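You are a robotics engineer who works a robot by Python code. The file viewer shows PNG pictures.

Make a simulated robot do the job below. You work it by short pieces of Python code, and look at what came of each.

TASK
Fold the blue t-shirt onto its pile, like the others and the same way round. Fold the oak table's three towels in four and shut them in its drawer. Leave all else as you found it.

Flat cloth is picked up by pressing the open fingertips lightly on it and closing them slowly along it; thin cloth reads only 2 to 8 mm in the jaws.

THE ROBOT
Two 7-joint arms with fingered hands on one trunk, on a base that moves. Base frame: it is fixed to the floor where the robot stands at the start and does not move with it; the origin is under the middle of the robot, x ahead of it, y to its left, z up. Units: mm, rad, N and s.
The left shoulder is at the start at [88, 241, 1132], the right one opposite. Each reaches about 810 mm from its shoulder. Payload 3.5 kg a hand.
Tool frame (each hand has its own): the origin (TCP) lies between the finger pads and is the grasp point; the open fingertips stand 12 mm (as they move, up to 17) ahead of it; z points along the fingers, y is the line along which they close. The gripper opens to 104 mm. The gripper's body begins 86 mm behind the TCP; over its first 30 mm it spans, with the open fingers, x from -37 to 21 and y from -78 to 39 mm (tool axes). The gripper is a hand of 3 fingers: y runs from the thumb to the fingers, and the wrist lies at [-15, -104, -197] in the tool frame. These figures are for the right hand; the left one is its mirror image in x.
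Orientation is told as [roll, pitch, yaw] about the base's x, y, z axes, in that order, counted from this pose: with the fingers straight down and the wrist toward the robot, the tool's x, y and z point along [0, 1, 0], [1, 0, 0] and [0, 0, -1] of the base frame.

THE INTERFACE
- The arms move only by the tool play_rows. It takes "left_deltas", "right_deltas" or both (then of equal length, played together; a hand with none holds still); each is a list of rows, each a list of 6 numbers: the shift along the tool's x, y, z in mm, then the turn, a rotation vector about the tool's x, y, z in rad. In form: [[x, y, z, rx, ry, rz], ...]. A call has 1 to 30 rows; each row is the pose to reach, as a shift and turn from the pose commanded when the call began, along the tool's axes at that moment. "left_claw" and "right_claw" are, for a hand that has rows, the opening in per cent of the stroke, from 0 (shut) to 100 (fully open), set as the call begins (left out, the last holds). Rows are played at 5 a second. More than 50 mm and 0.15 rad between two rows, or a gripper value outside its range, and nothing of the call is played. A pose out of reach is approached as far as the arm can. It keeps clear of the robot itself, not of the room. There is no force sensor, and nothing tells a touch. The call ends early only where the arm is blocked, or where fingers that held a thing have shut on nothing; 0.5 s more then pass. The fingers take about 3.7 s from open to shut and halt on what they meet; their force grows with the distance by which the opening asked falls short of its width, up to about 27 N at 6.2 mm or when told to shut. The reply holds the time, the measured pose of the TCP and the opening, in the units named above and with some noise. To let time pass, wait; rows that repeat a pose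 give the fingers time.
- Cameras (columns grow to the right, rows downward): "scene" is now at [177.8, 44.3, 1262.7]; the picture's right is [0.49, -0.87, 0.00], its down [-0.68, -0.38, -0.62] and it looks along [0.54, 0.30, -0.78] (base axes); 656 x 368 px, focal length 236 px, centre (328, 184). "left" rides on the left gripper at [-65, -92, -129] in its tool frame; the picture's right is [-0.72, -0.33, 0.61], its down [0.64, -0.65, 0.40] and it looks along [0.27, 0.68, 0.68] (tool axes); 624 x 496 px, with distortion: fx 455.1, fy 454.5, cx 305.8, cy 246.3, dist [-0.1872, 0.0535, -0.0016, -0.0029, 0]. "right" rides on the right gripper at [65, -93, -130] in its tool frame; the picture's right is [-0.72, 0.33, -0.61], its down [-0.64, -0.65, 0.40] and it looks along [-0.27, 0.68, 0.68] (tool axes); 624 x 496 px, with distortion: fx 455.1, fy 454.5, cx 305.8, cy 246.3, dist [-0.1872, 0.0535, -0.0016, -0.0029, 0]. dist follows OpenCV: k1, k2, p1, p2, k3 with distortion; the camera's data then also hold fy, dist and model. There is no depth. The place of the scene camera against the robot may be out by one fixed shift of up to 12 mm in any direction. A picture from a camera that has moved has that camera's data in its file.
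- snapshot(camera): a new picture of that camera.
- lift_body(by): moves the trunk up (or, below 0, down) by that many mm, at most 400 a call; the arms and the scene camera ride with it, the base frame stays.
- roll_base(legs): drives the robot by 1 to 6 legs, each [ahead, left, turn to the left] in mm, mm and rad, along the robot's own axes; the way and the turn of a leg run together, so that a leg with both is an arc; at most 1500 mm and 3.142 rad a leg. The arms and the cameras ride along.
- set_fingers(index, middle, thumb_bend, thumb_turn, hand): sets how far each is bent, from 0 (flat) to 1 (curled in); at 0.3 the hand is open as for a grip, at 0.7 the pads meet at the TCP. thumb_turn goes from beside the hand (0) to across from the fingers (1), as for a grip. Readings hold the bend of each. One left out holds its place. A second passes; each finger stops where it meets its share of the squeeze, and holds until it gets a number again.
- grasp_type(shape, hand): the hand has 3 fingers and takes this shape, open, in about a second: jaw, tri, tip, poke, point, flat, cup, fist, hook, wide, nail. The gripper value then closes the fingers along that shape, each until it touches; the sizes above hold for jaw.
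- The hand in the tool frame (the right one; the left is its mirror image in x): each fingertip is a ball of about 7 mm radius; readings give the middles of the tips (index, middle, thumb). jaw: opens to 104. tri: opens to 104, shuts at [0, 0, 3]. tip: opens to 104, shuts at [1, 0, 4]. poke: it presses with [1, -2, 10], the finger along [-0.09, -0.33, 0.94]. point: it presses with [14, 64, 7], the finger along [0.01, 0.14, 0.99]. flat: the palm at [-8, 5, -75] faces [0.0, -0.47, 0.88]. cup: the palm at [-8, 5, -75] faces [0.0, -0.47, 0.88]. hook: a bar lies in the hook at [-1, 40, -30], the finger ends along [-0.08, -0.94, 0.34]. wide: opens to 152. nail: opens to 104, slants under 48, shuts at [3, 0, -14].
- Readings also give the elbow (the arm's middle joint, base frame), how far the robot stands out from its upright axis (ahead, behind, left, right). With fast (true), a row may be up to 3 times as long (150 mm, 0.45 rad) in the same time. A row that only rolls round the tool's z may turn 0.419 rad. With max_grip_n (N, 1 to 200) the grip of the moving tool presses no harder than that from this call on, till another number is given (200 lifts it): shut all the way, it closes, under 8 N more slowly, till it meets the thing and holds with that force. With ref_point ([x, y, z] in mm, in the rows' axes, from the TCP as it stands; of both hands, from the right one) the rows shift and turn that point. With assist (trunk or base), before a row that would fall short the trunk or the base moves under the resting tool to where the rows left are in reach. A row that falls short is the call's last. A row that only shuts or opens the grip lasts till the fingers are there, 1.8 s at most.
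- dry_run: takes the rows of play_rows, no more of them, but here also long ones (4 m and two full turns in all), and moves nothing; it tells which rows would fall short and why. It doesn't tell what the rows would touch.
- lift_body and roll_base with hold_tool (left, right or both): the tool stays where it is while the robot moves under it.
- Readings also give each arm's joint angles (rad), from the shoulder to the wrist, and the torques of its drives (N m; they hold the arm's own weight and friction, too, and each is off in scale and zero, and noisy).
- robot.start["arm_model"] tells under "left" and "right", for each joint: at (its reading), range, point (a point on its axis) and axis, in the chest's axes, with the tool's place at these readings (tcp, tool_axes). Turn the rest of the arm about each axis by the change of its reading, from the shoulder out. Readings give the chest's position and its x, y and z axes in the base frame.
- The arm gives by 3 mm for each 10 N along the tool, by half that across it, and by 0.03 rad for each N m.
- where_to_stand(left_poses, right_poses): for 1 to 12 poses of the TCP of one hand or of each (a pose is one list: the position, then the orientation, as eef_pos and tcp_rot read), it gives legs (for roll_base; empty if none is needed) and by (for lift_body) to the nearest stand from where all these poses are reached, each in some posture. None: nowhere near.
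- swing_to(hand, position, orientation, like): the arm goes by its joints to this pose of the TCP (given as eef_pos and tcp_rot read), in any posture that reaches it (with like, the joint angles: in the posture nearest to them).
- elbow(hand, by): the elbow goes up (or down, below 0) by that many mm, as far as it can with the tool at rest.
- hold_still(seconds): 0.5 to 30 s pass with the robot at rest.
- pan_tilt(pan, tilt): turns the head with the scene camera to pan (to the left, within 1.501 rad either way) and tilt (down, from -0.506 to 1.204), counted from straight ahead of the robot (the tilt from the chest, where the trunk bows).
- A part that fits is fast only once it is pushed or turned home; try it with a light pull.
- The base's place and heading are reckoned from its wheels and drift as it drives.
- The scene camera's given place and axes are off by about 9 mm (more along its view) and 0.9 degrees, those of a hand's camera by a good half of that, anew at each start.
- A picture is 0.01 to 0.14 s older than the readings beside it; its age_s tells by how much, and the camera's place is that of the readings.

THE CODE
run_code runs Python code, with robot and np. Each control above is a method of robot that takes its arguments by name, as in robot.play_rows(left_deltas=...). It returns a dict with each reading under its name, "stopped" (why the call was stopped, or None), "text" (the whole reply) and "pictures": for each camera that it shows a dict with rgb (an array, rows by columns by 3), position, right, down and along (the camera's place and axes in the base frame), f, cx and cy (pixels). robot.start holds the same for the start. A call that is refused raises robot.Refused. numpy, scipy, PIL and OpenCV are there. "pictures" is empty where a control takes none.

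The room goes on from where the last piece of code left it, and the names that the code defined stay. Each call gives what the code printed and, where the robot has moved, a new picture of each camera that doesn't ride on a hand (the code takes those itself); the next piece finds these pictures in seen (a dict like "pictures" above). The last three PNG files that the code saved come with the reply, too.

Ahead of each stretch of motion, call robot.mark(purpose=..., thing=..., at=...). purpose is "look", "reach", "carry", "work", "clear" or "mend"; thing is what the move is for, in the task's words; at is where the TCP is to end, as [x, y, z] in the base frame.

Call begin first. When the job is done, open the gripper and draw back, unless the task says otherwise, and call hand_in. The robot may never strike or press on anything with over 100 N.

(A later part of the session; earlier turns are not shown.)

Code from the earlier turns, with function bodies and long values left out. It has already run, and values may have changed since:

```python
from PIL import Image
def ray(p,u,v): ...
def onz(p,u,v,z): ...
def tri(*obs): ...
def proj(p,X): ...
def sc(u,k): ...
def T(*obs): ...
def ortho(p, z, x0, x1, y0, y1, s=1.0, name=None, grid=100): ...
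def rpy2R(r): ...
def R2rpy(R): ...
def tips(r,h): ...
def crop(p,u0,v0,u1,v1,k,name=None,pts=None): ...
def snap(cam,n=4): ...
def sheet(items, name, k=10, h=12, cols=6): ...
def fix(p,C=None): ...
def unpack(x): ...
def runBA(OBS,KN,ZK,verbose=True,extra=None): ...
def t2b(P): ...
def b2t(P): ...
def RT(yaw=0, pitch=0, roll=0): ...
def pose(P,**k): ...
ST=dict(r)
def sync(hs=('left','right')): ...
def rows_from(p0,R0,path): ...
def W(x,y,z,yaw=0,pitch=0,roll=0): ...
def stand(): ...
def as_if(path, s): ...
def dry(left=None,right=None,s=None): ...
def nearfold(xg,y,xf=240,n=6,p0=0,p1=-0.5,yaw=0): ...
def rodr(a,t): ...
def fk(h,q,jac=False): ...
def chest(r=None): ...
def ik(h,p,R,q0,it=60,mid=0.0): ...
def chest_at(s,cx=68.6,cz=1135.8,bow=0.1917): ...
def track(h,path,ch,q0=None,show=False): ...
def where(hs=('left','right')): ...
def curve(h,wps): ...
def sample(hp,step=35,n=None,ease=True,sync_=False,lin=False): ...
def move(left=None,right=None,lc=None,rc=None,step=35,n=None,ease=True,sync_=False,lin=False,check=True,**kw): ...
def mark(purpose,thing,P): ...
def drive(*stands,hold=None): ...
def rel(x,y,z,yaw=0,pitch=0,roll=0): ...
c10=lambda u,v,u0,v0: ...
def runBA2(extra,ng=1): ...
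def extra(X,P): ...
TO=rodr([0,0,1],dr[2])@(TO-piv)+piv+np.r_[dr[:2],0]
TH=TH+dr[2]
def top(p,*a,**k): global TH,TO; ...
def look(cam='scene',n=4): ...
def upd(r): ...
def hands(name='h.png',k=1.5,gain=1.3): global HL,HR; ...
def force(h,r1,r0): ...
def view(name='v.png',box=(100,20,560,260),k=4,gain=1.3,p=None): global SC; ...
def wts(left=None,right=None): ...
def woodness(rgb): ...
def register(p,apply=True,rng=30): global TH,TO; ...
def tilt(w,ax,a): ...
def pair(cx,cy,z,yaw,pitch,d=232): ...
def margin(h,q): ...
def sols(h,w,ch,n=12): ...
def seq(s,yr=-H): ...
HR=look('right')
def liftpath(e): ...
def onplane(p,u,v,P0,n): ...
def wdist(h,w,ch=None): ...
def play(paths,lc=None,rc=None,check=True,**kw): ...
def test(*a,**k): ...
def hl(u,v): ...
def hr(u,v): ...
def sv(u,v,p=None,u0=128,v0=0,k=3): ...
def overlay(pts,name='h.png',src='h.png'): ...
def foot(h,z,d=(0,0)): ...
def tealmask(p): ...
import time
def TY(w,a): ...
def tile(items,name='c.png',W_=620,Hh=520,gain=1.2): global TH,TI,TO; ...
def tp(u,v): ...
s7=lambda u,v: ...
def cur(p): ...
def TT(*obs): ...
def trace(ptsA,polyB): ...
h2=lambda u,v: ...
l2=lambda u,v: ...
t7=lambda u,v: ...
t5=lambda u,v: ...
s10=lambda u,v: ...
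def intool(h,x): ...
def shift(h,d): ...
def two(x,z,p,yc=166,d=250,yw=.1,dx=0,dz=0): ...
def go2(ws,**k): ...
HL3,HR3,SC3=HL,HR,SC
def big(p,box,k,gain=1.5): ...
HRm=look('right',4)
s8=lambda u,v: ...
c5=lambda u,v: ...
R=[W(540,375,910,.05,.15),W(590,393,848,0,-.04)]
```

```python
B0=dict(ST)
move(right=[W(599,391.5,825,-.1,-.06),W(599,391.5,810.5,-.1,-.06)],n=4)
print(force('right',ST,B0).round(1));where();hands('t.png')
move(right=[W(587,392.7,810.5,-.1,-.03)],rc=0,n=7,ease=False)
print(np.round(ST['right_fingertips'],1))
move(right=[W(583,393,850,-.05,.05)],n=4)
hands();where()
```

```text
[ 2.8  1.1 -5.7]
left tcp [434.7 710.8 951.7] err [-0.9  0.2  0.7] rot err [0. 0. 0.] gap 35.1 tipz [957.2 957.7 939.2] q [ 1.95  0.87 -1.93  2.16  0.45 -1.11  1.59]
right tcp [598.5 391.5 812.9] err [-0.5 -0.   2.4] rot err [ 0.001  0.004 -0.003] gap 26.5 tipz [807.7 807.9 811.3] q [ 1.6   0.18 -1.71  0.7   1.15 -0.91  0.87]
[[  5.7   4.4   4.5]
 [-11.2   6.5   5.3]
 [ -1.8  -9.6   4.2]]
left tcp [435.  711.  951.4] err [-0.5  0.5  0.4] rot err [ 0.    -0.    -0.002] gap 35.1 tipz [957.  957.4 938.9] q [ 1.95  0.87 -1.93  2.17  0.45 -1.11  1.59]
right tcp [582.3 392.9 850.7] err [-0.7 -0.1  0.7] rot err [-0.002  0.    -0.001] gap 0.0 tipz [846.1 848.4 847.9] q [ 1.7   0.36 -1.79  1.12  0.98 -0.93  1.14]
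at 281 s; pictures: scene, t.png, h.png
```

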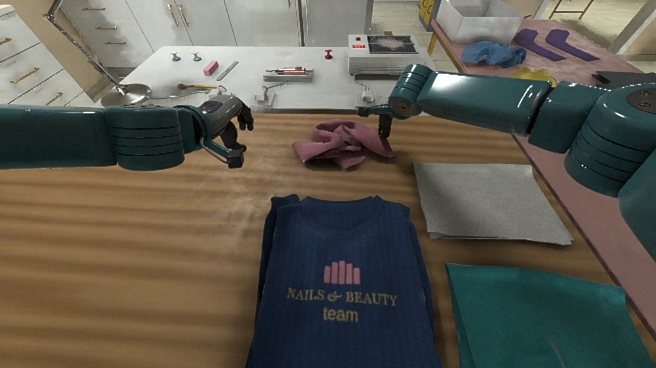

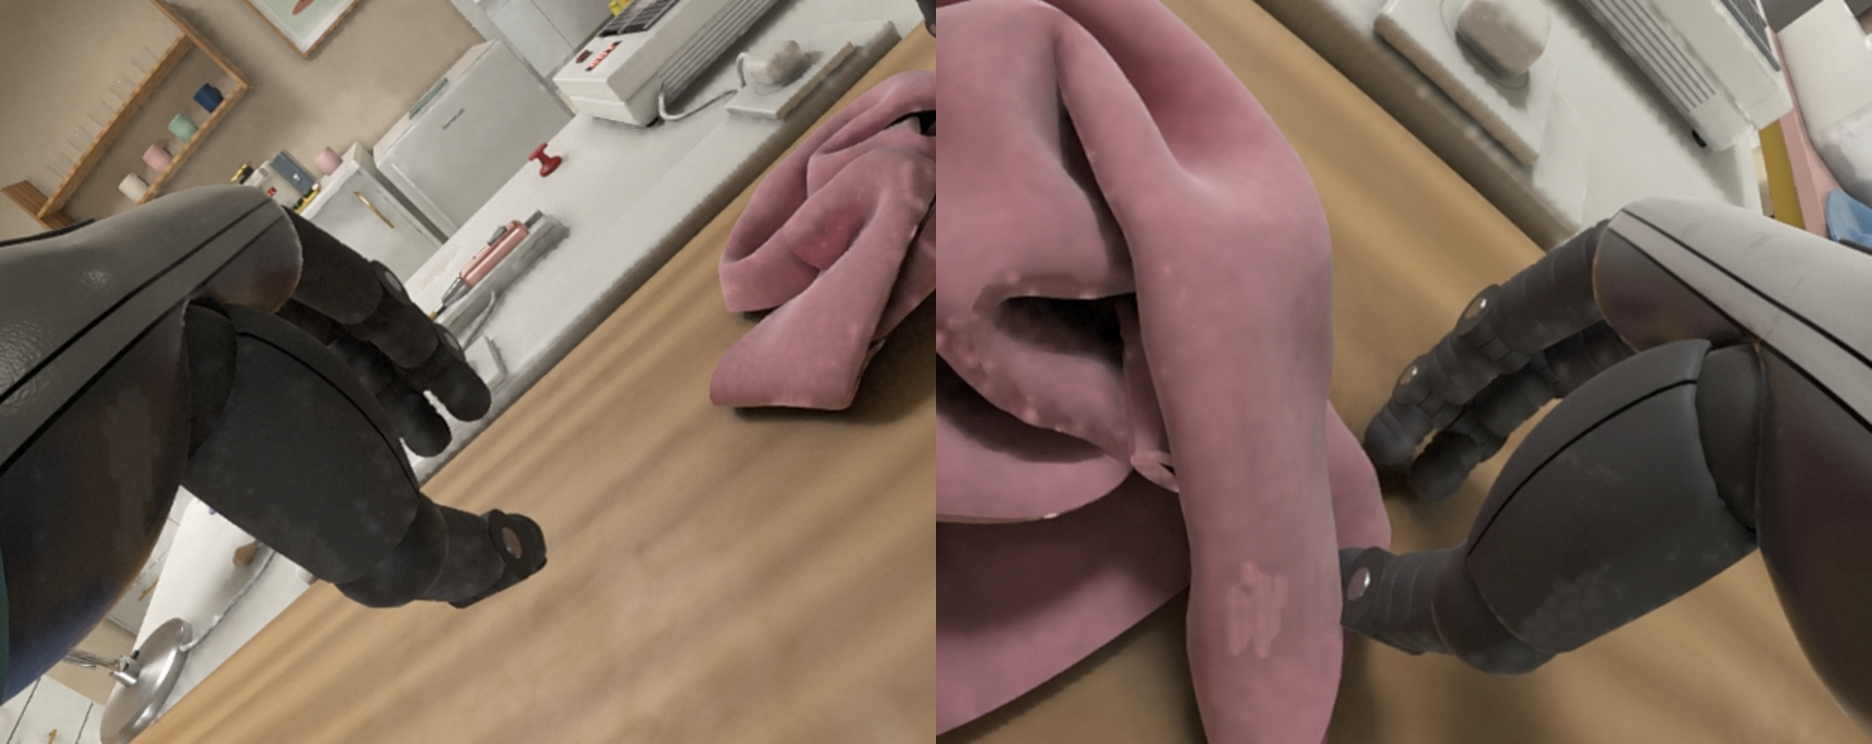

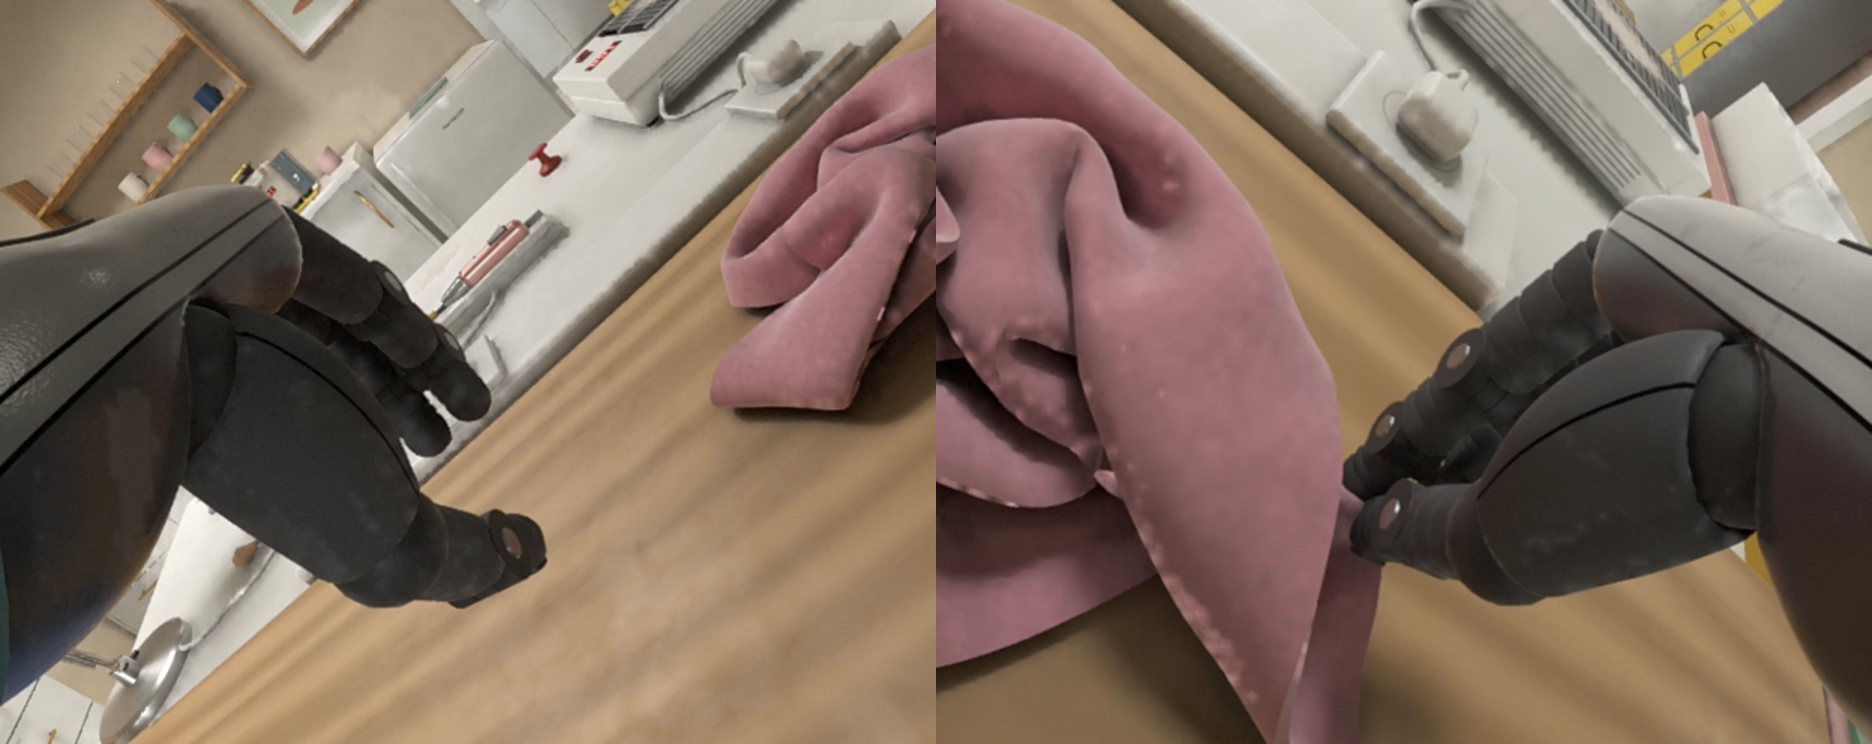

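```python
mark('work','pink towel',[560,400,1080])
move(right=[W(570,396,960,0,.15),W(560,400,1080,0,.25)],step=28)
view(box=(230,20,450,200),k=6);hands();where()
```

```text
left tcp [435.  710.9 951.3] err [-0.5  0.4  0.3] rot err [ 0.     0.001 -0.002] gap 35.1 tipz [956.8 957.3 938.8] q [ 1.95  0.87 -1.93  2.17  0.45 -1.11  1.59]
right tcp [ 559.6  399.9 1080.8] err [-0.4 -0.1  0.8] rot err [ 0.002 -0.002  0.001] gap 0.0 tipz [1077.3 1078.1 1077.3] q [ 2.08  0.5  -1.67  1.45  1.06 -1.19  1.12]
at 284 s; pictures: scene, v.png, h.png
```

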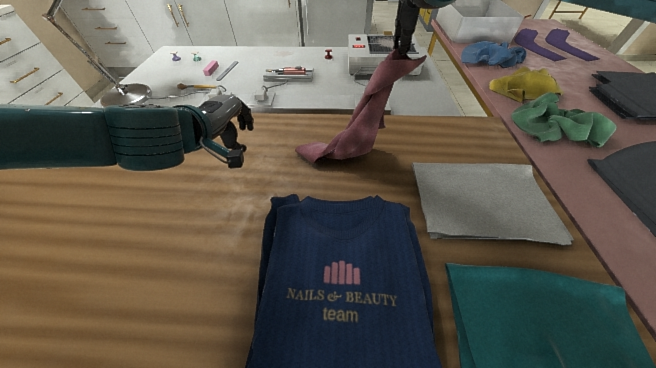

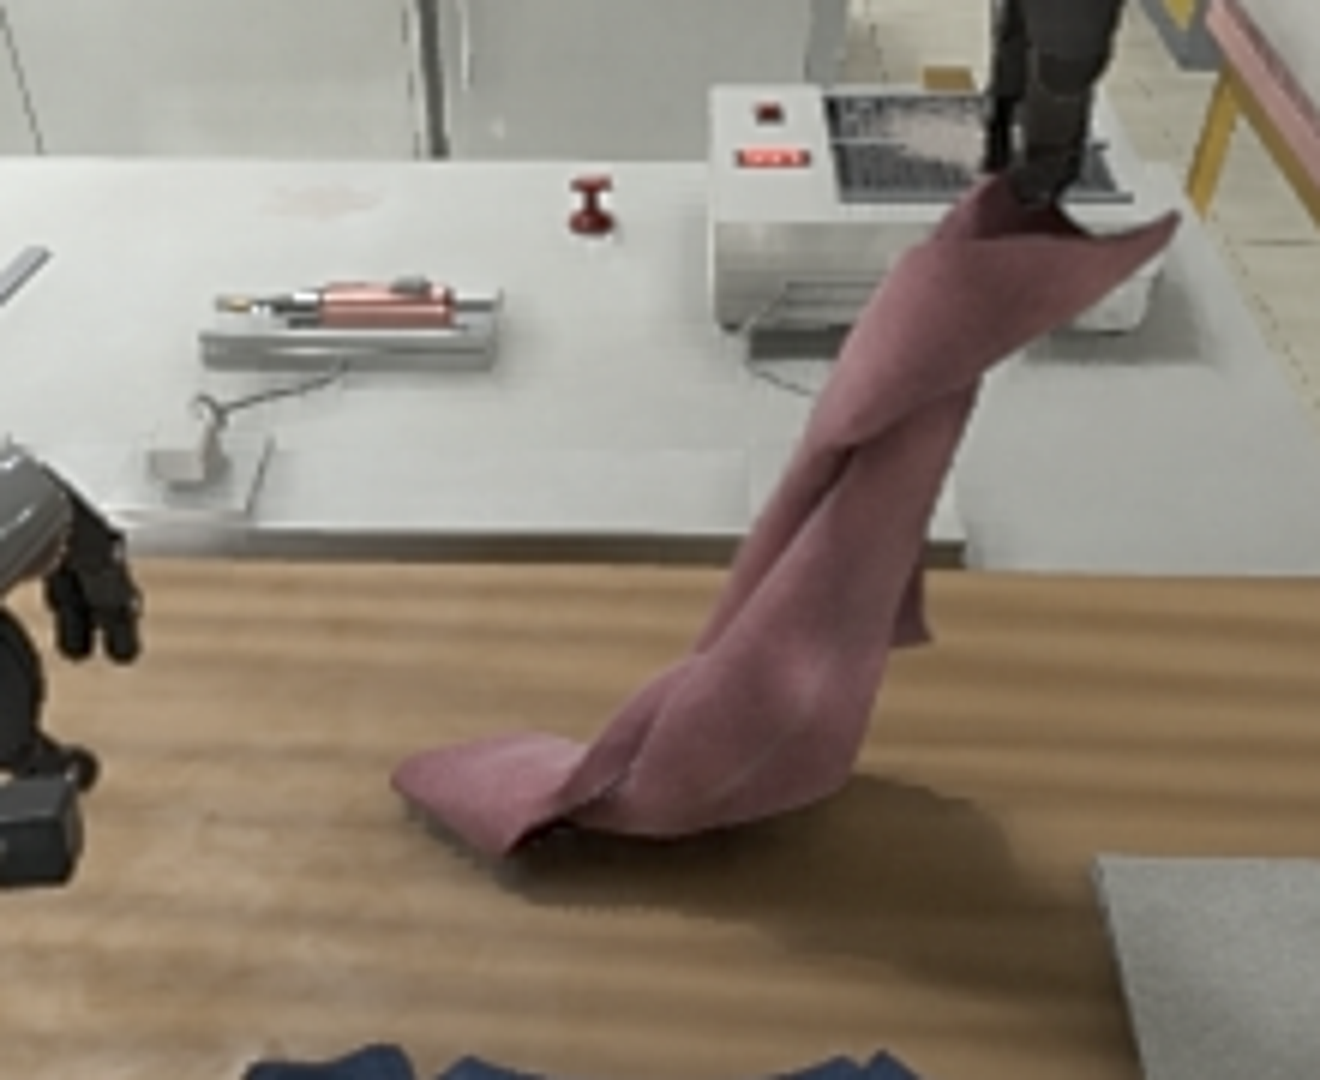

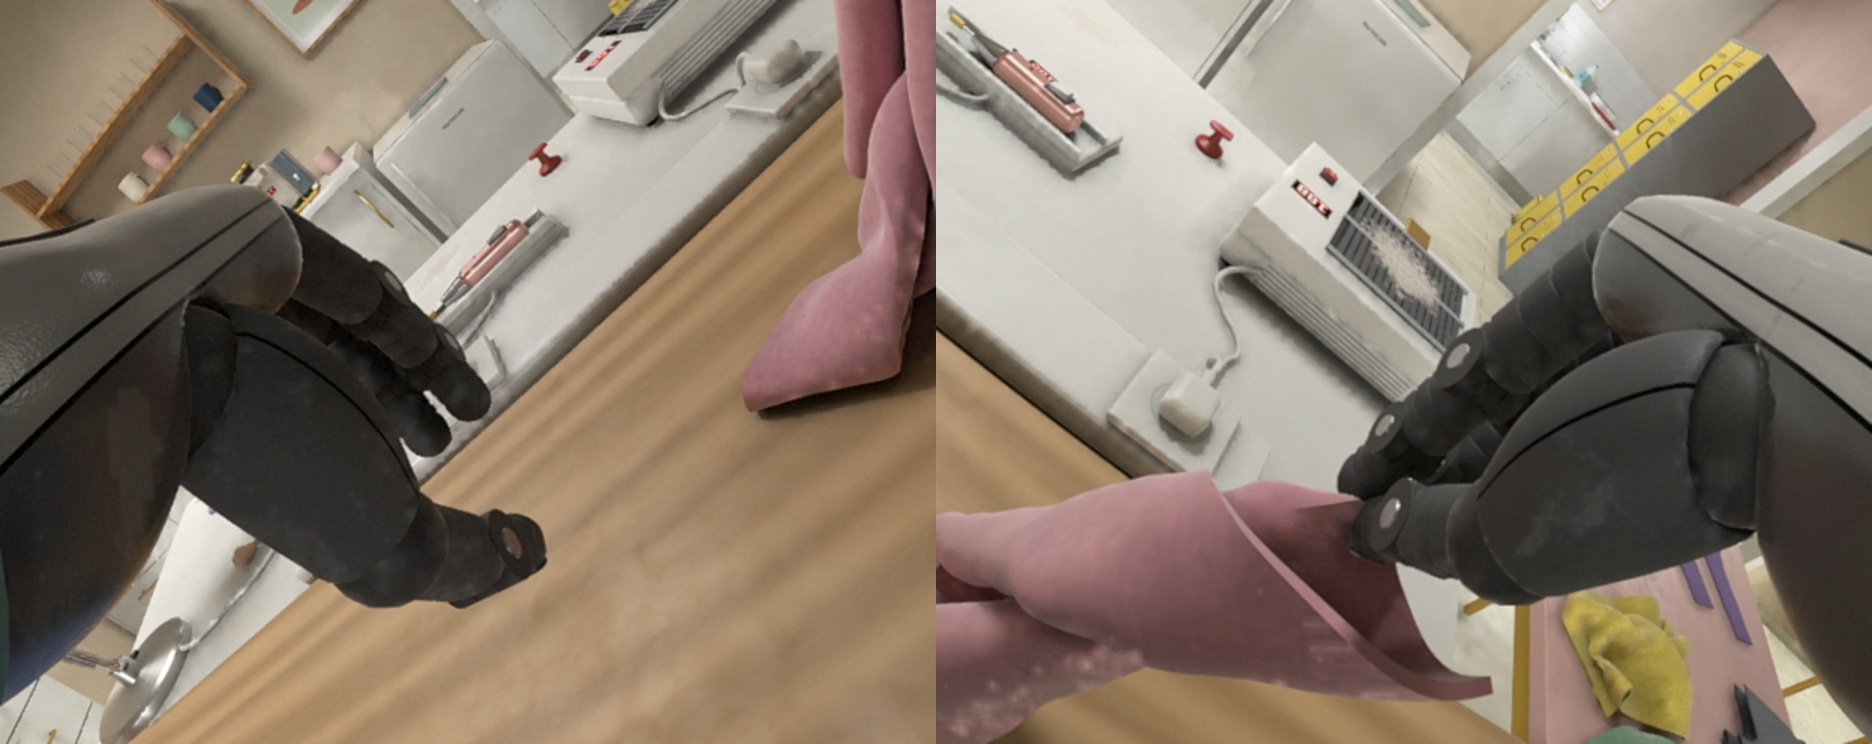

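```python
mark('work','pink towel',[500,450,1300])
move(right=[W(535,430,1200,0,.3),W(505,450,1300,0,.35)],step=28)
view(box=(230,0,450,220),k=5);hands();where()
```

```text
left tcp [435.1 710.9 951.1] err [-0.4  0.3  0.1] rot err [0. 0. 0.] gap 35.1 tipz [956.6 957.1 938.6] q [ 1.95  0.87 -1.93  2.17  0.45 -1.11  1.59]
right tcp [ 504.3  450.5 1300.4] err [-0.7  0.5  0.4] rot err [ 0.001 -0.     0.001] gap 0.0 tipz [1297.6 1297.5 1296.6] q [ 2.42  0.28 -1.5   1.16  1.26 -1.45  0.92]
at 288 s; pictures: scene, v.png, h.png
```

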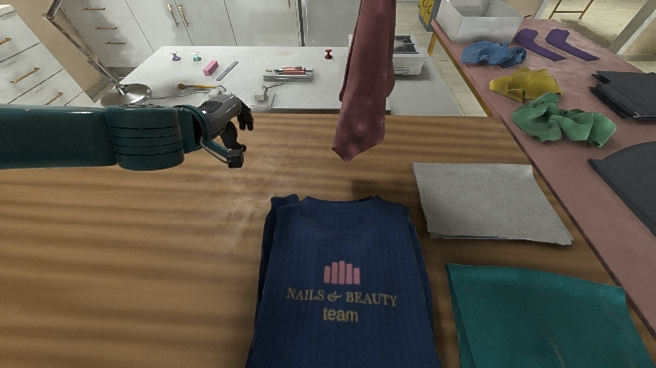

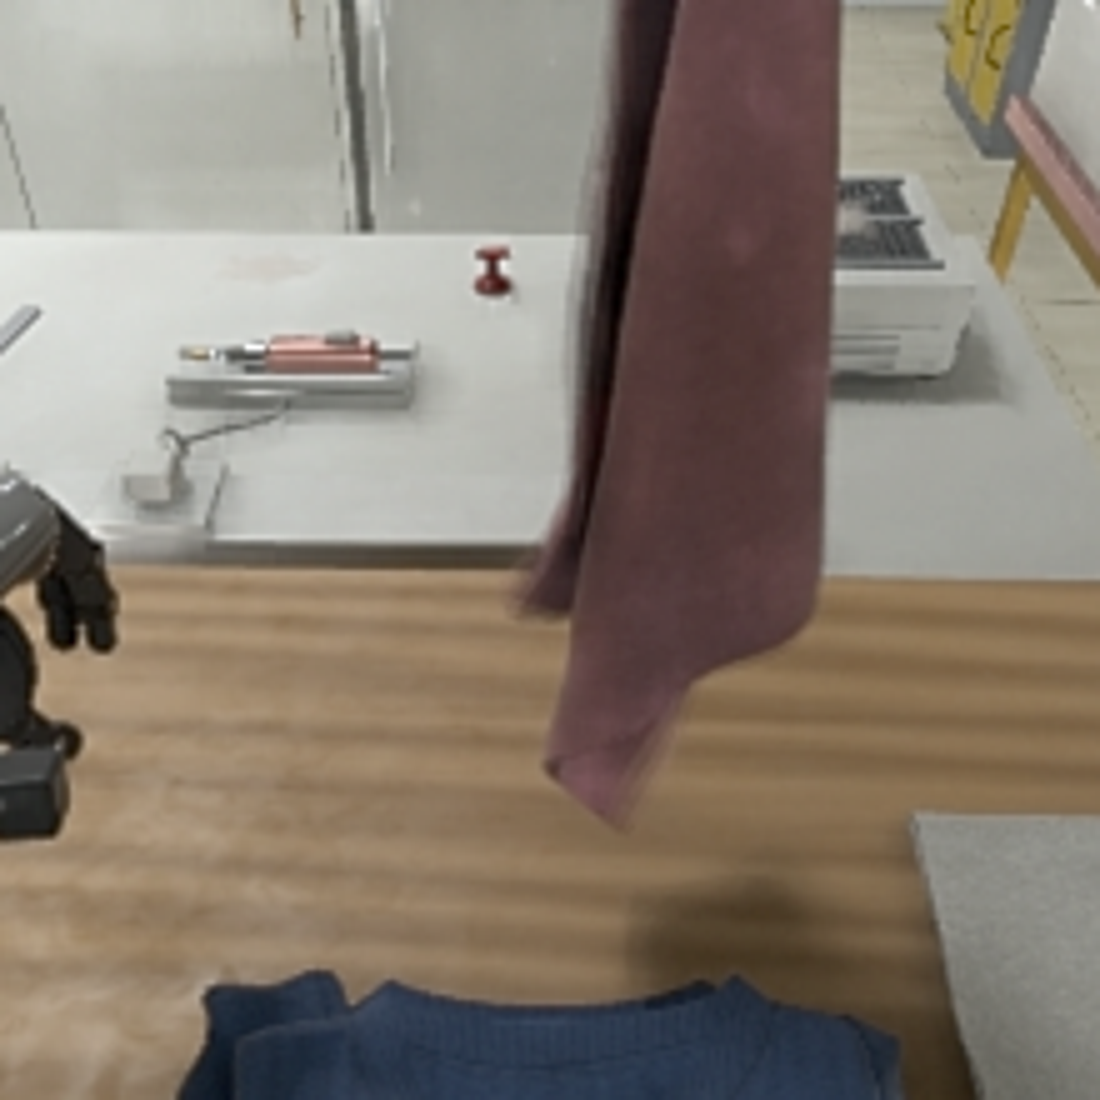

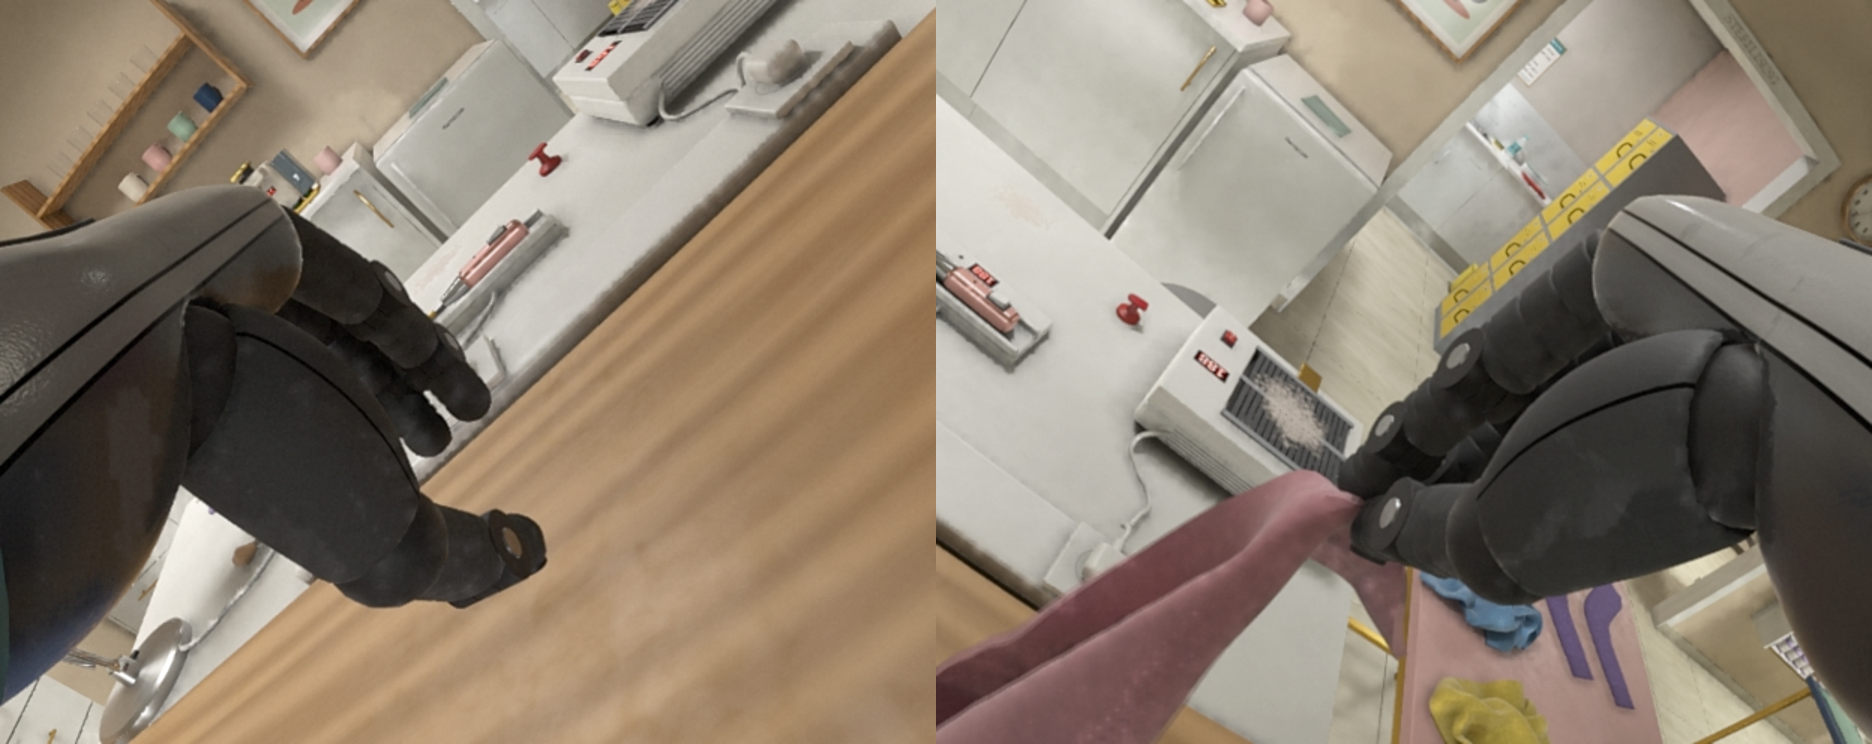

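```python
ims=[]
for i in range(6):
    p=look('scene',1);ims.append(big(p,(310,0,420,180),3));time.sleep(.25)
I=Image.new('RGB',(330*6,540))
for i,m in enumerate(ims):I.paste(m,(330*i,0))
I.save('c.png');view(box=(290,0,430,180),k=6)
```

```text
at 293 s; pictures: c.png, v.png
```

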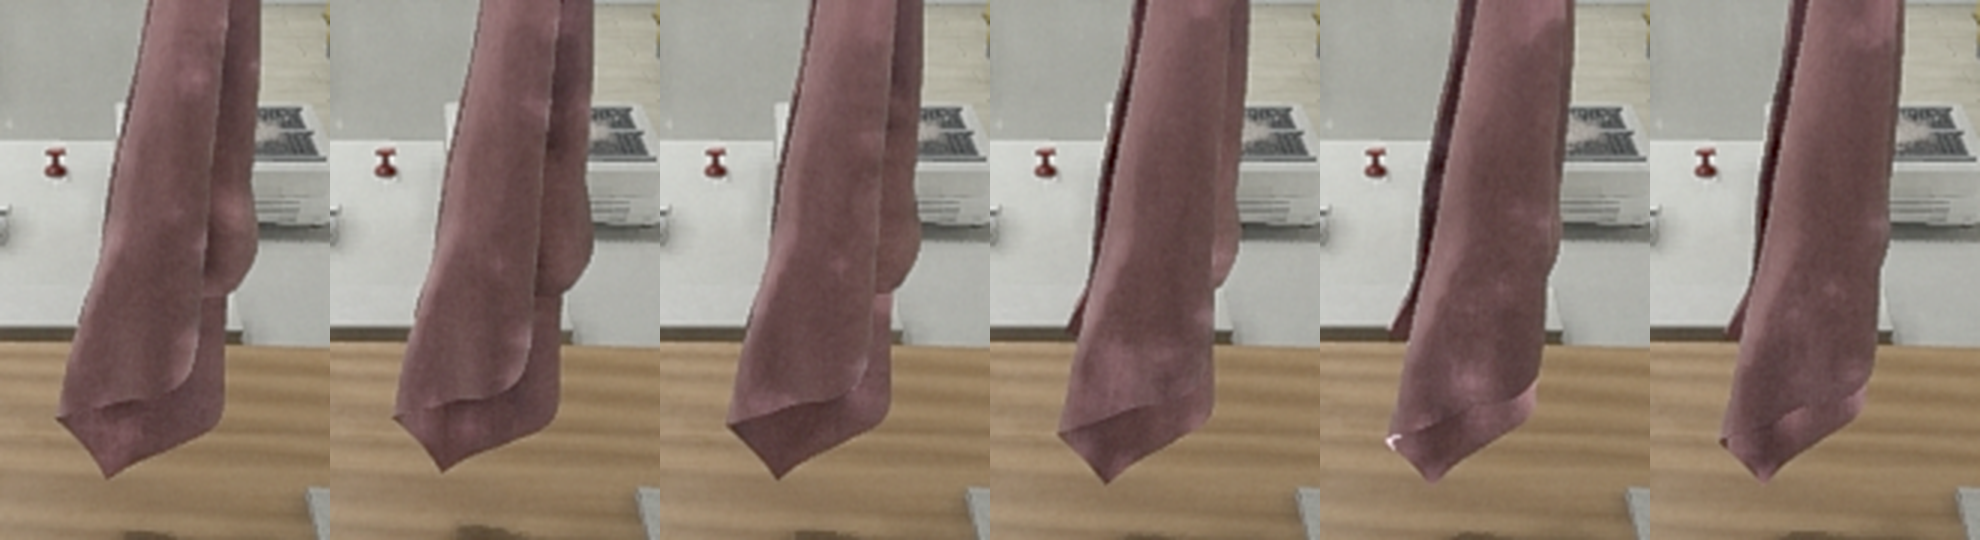

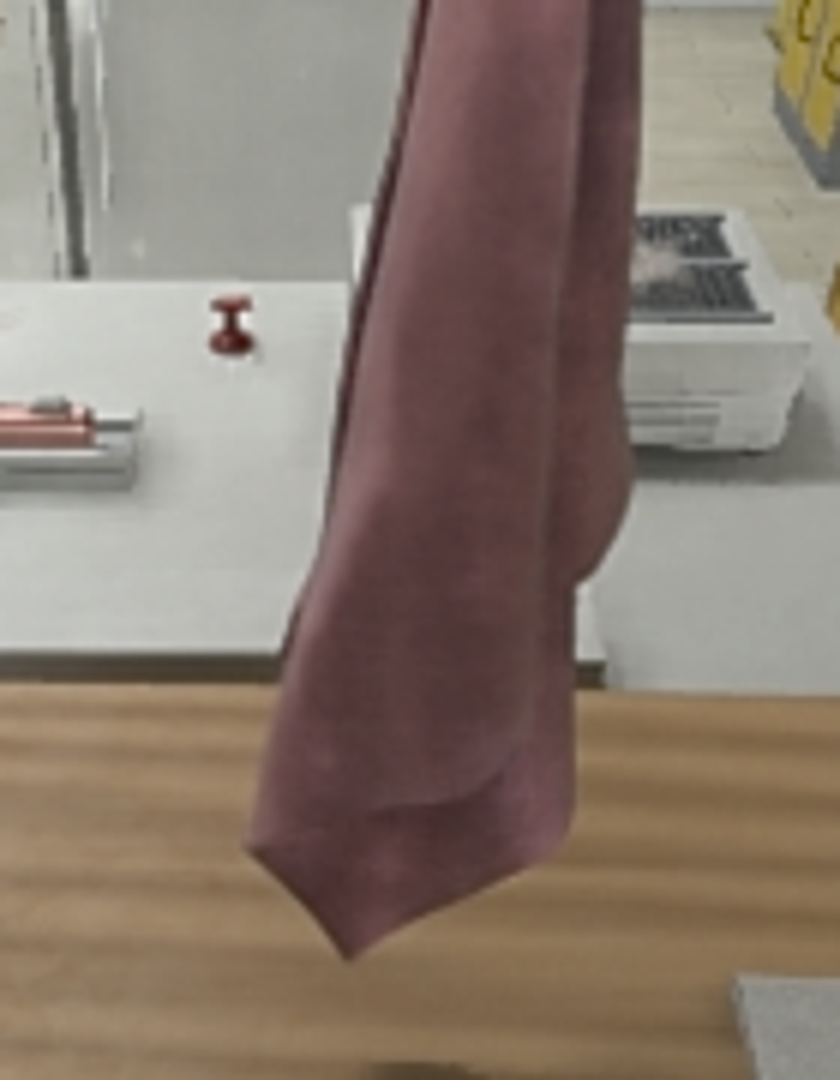

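```python
mark('reach','pink towel',[480,640,990])
L=[W(460,680,985,-.1,.2,-.5),W(470,640,985,-.25,0,-1.0)]
R=[W(500,450,1296,.55,.35),W(495,450,1235,.8,.3)]
move(left=L,right=R,sync_=True,n=14)
time.sleep(1)
view(box=(250,0,430,190),k=6);hands();where()
```

```text
left tcp [469.7 640.9 985.1] err [-0.3  0.9  0.1] rot err [ 0.002  0.002 -0.001] gap 35.1 tipz [987.6 973.  983. ] q [ 1.6   0.8  -1.49  1.42  2.31 -0.63  0.22]
right tcp [ 494.4  450.  1235.2] err [-0.6 -0.   0.2] rot err [0.003 0.002 0.004] gap 0.0 tipz [1232.4 1233.3 1232. ] q [ 2.13  0.51 -1.26  1.24  1.68 -1.19  0.07]
at 298 s; pictures: scene, v.png, h.png
```

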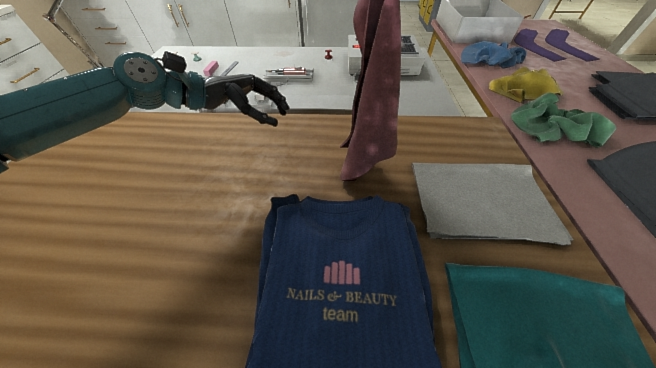

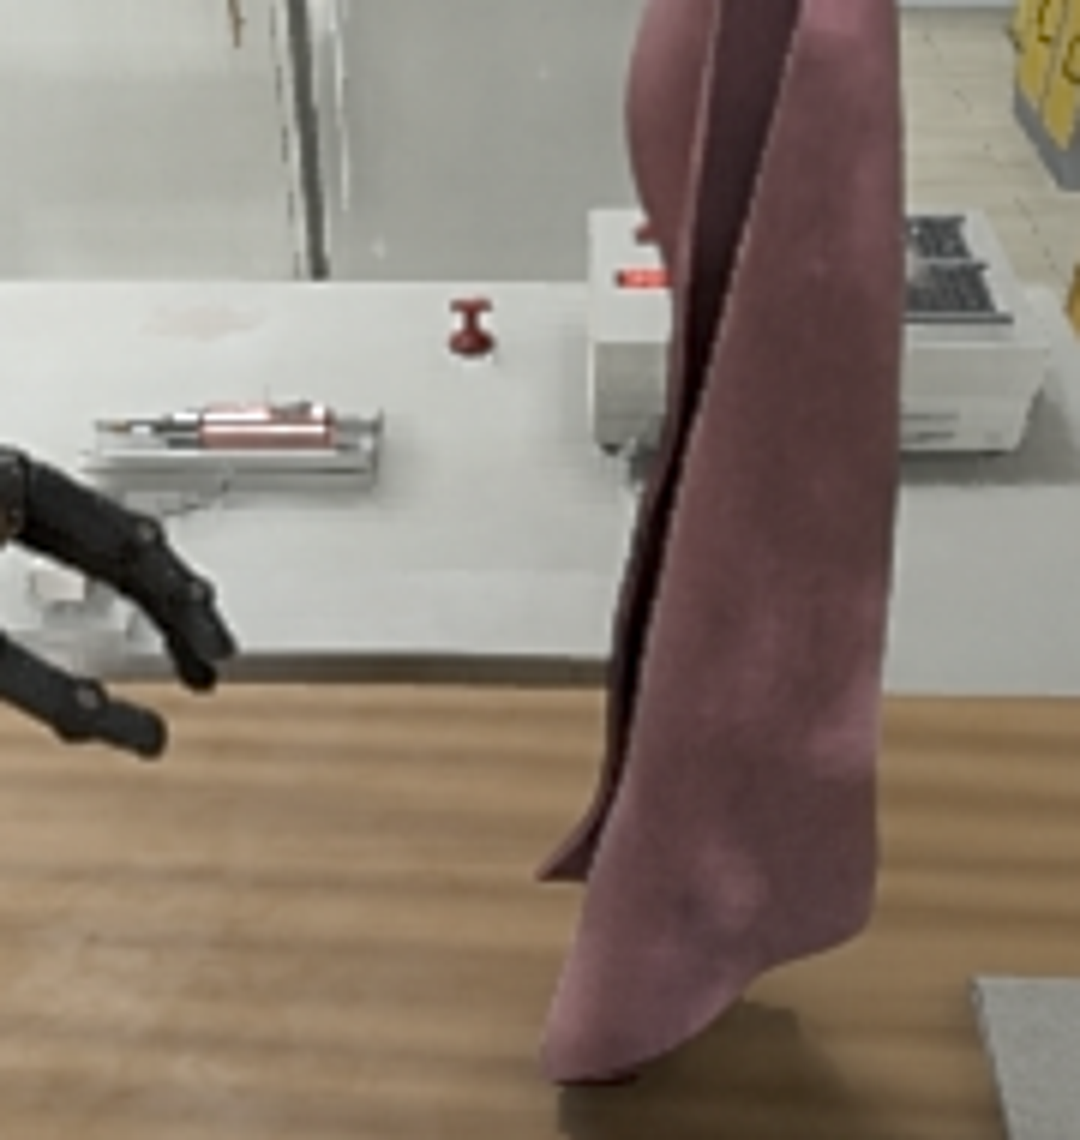

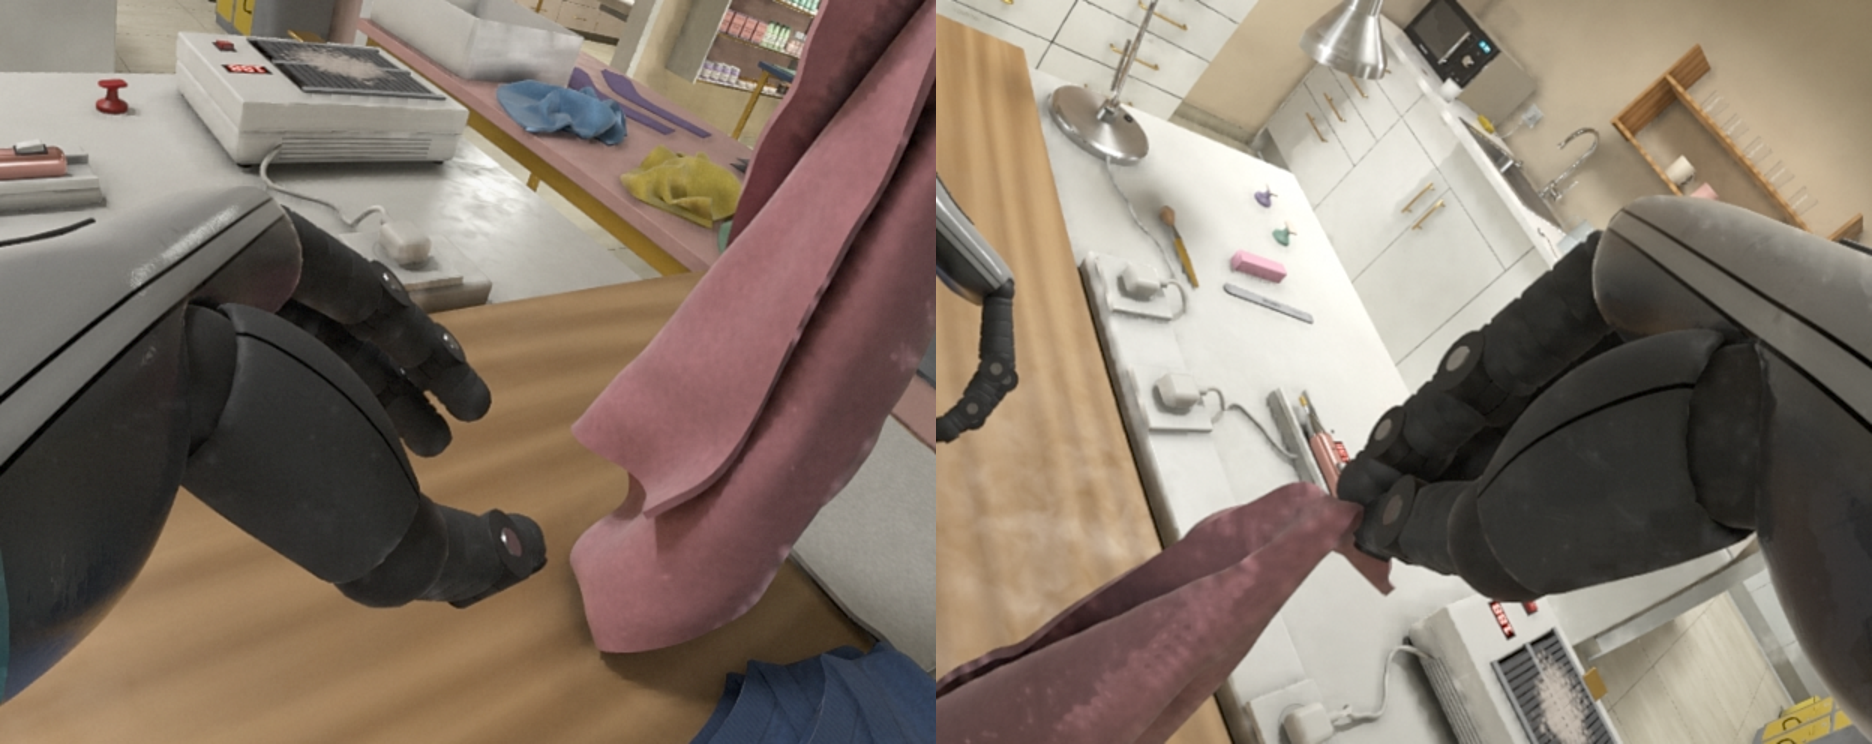

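```python
time.sleep(1.5)
view(box=(320,100,400,190),k=12);HL=look('left',3);big(HL,(360,220,560,400),6).save('t.png')
```

```text
at 299 s; pictures: v.png, t.png
```

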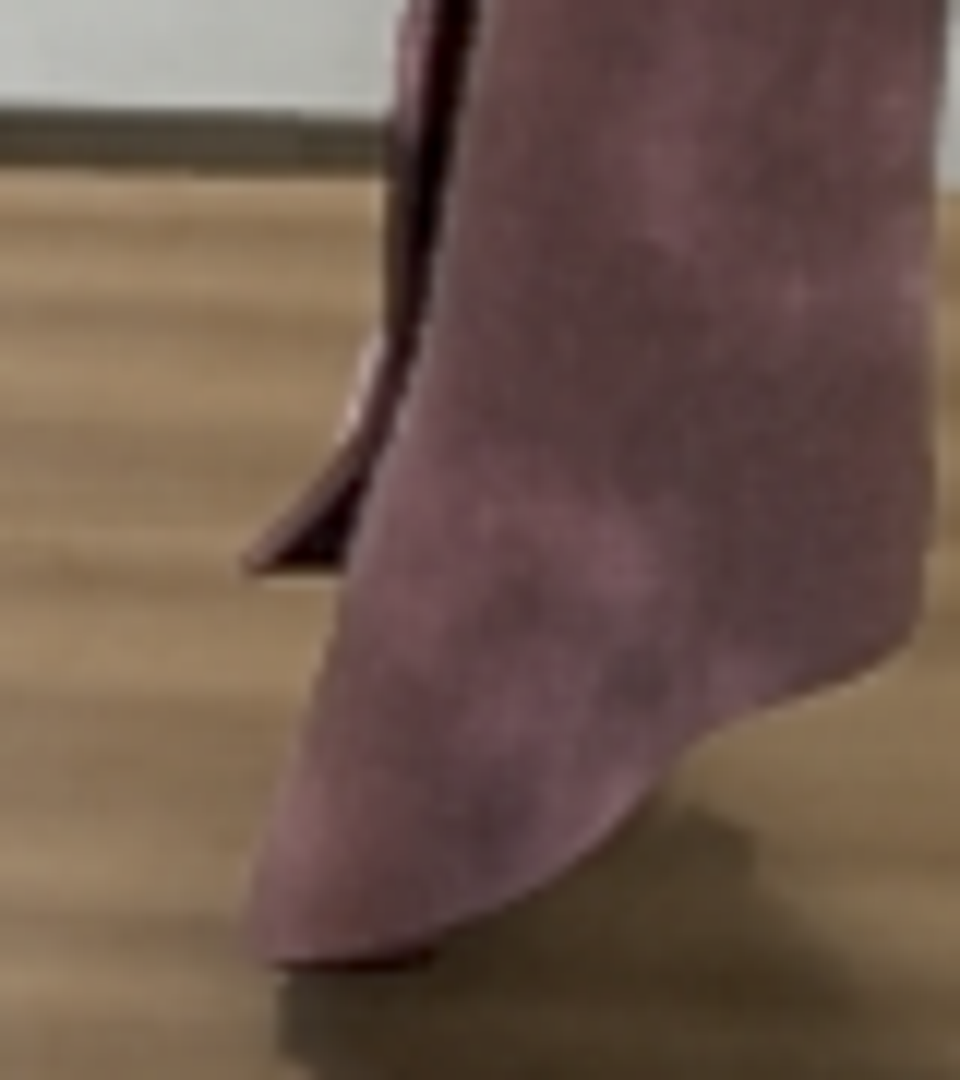

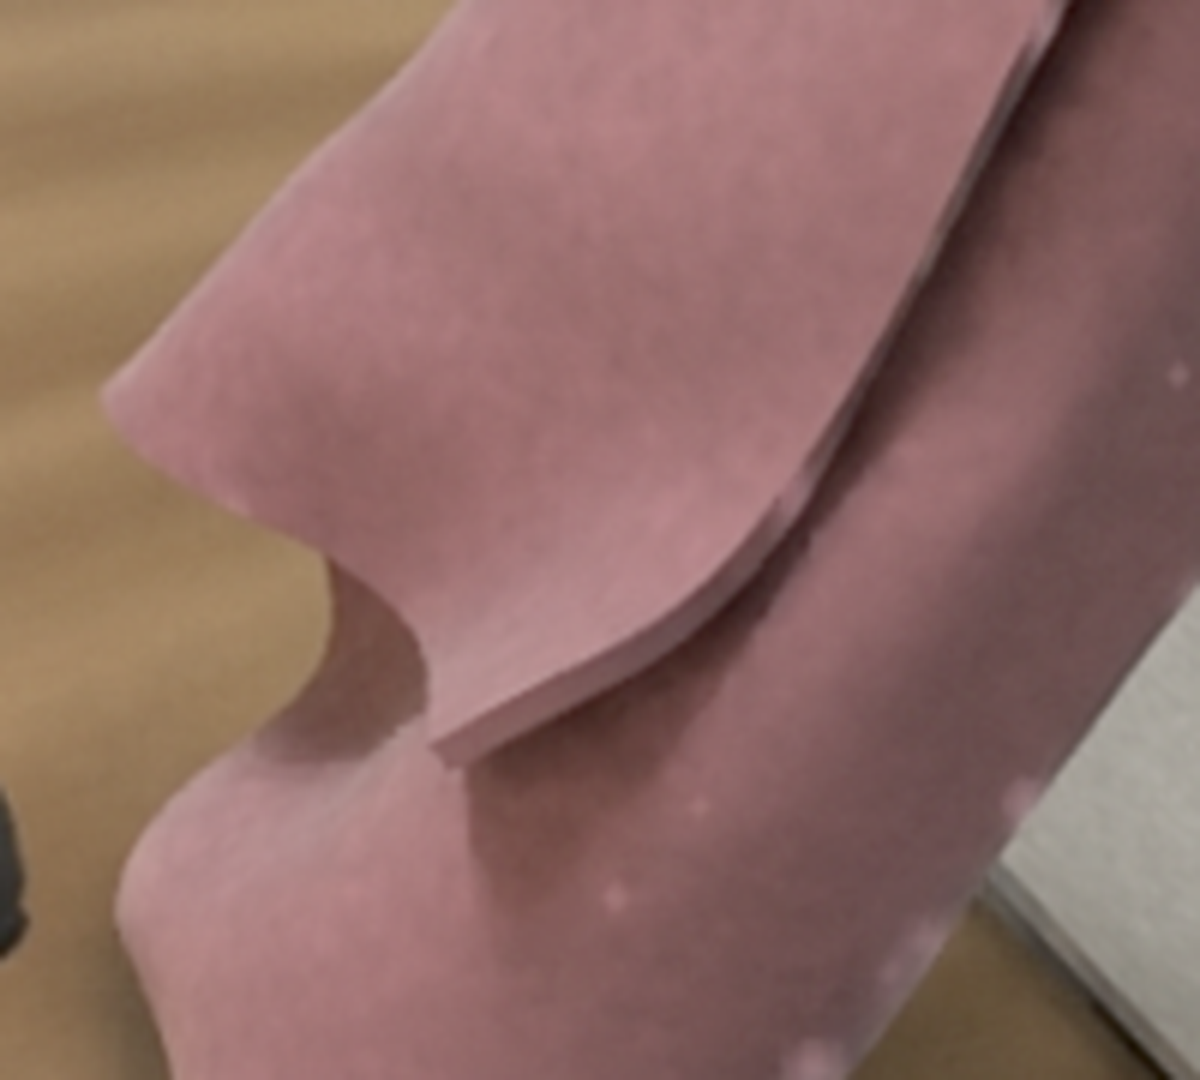

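```python
s12=lambda u,v: sv(u,v,SC,320,100,12);l6=lambda u,v:(HL,360+sc(u,6),220+sc(v,6))
print('Y',TT(l6(442,756),s12(245,566)))
def trace(ptsA,polyB,zr=(795,1300)):
    pB=polyB[0][0];Q=np.array([(u,v) for _,u,v in polyB]);t=np.linspace(0,len(Q)-1,120);Qi=np.c_[np.interp(t,range(len(Q)),Q[:,0]),np.interp(t,range(len(Q)),Q[:,1])]
    fB=cur(pB)
    for (p,u,v) in ptsA:
        fA=cur(p);c=[]
        for q in Qi:
            x,e=tri((fA,u,v),(fB,q[0],q[1]));xt=b2t(x)
            if zr[0]<xt[2]<zr[1]:c.append((sum(e),xt))
        c.sort(key=lambda a:a[0]);print((c[0][1].round(),round(c[0][0],1)) if c else None)
print('long');trace([l6(*q) for q in [(550,697),(660,637),(740,565),(800,490),(860,385),(930,260)]],[s12(*q) for q in [(245,566),(300,505),(350,445),(385,370),(395,290),(395,170),(405,20)]])
print('short');trace([l6(*q) for q in [(432,700),(422,650),(385,600)]],[s12(*q) for q in [(245,570),(300,573),(350,573),(420,560)]])
print(b2t(cur(HL)['position']))
```

```text
Y (array([464.7, 511. , 904.7]), [0.2, 0.2])
long
(array([460., 505., 918.]), 0.0)
(array([456., 500., 930.]), 0.0)
(array([455., 495., 940.]), 0.4)
(array([456., 491., 950.]), 0.2)
(array([458., 488., 963.]), 0.4)
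(array([460., 488., 980.]), 0.0)
short
(array([475., 494., 894.]), 0.0)
(array([484., 482., 888.]), 0.0)
(array([495., 475., 882.]), 2.4)
[ 388.7397  744.5976 1112.1496]
at 299 s; pictures: none, as the robot has not moved
```

```python
def Wv(p,y,z):
    z=np.array(z,float);z/=np.linalg.norm(z);y=np.array(y,float);y-=z*(y@z);y/=np.linalg.norm(y)
    return (t2b(p),rodr([0,0,1],TH)@np.c_[np.cross(y,z),y,z])
yv=np.array([.88,.26,.40]);zv=np.array([.43,-.77,-.47]);G=np.array([465.6,496.8,912.7])-3*zv
mark('reach','pink towel',G.round().tolist())
print(test(left=[Wv(G-45*zv,yv,zv),Wv(G,yv,zv)]))
move(left=[Wv(G-40*zv,yv,zv)],lc=22,step=28)
hands();view(box=(280,80,420,200),k=8);where()
overlay([[464.7,511,904.7],G+3*zv,[456,500,930]],'t.png')
```

```text
True
left tcp [446.9 531.4 932.9] err [-0.2  1.5 -0. ] rot err [ 0.003  0.003 -0.004] gap 23.0 tipz [942.  929.5 924. ] q [ 1.87  0.46 -2.26  1.94  2.73  1.    0.01]
right tcp [ 494.3  450.  1235.4] err [-0.7  0.   0.4] rot err [0.001 0.003 0.004] gap 0.0 tipz [1232.6 1233.4 1232.2] q [ 2.14  0.51 -1.26  1.23  1.68 -1.19  0.07]
at 302 s; pictures: scene, h.png, v.png, t.png
```

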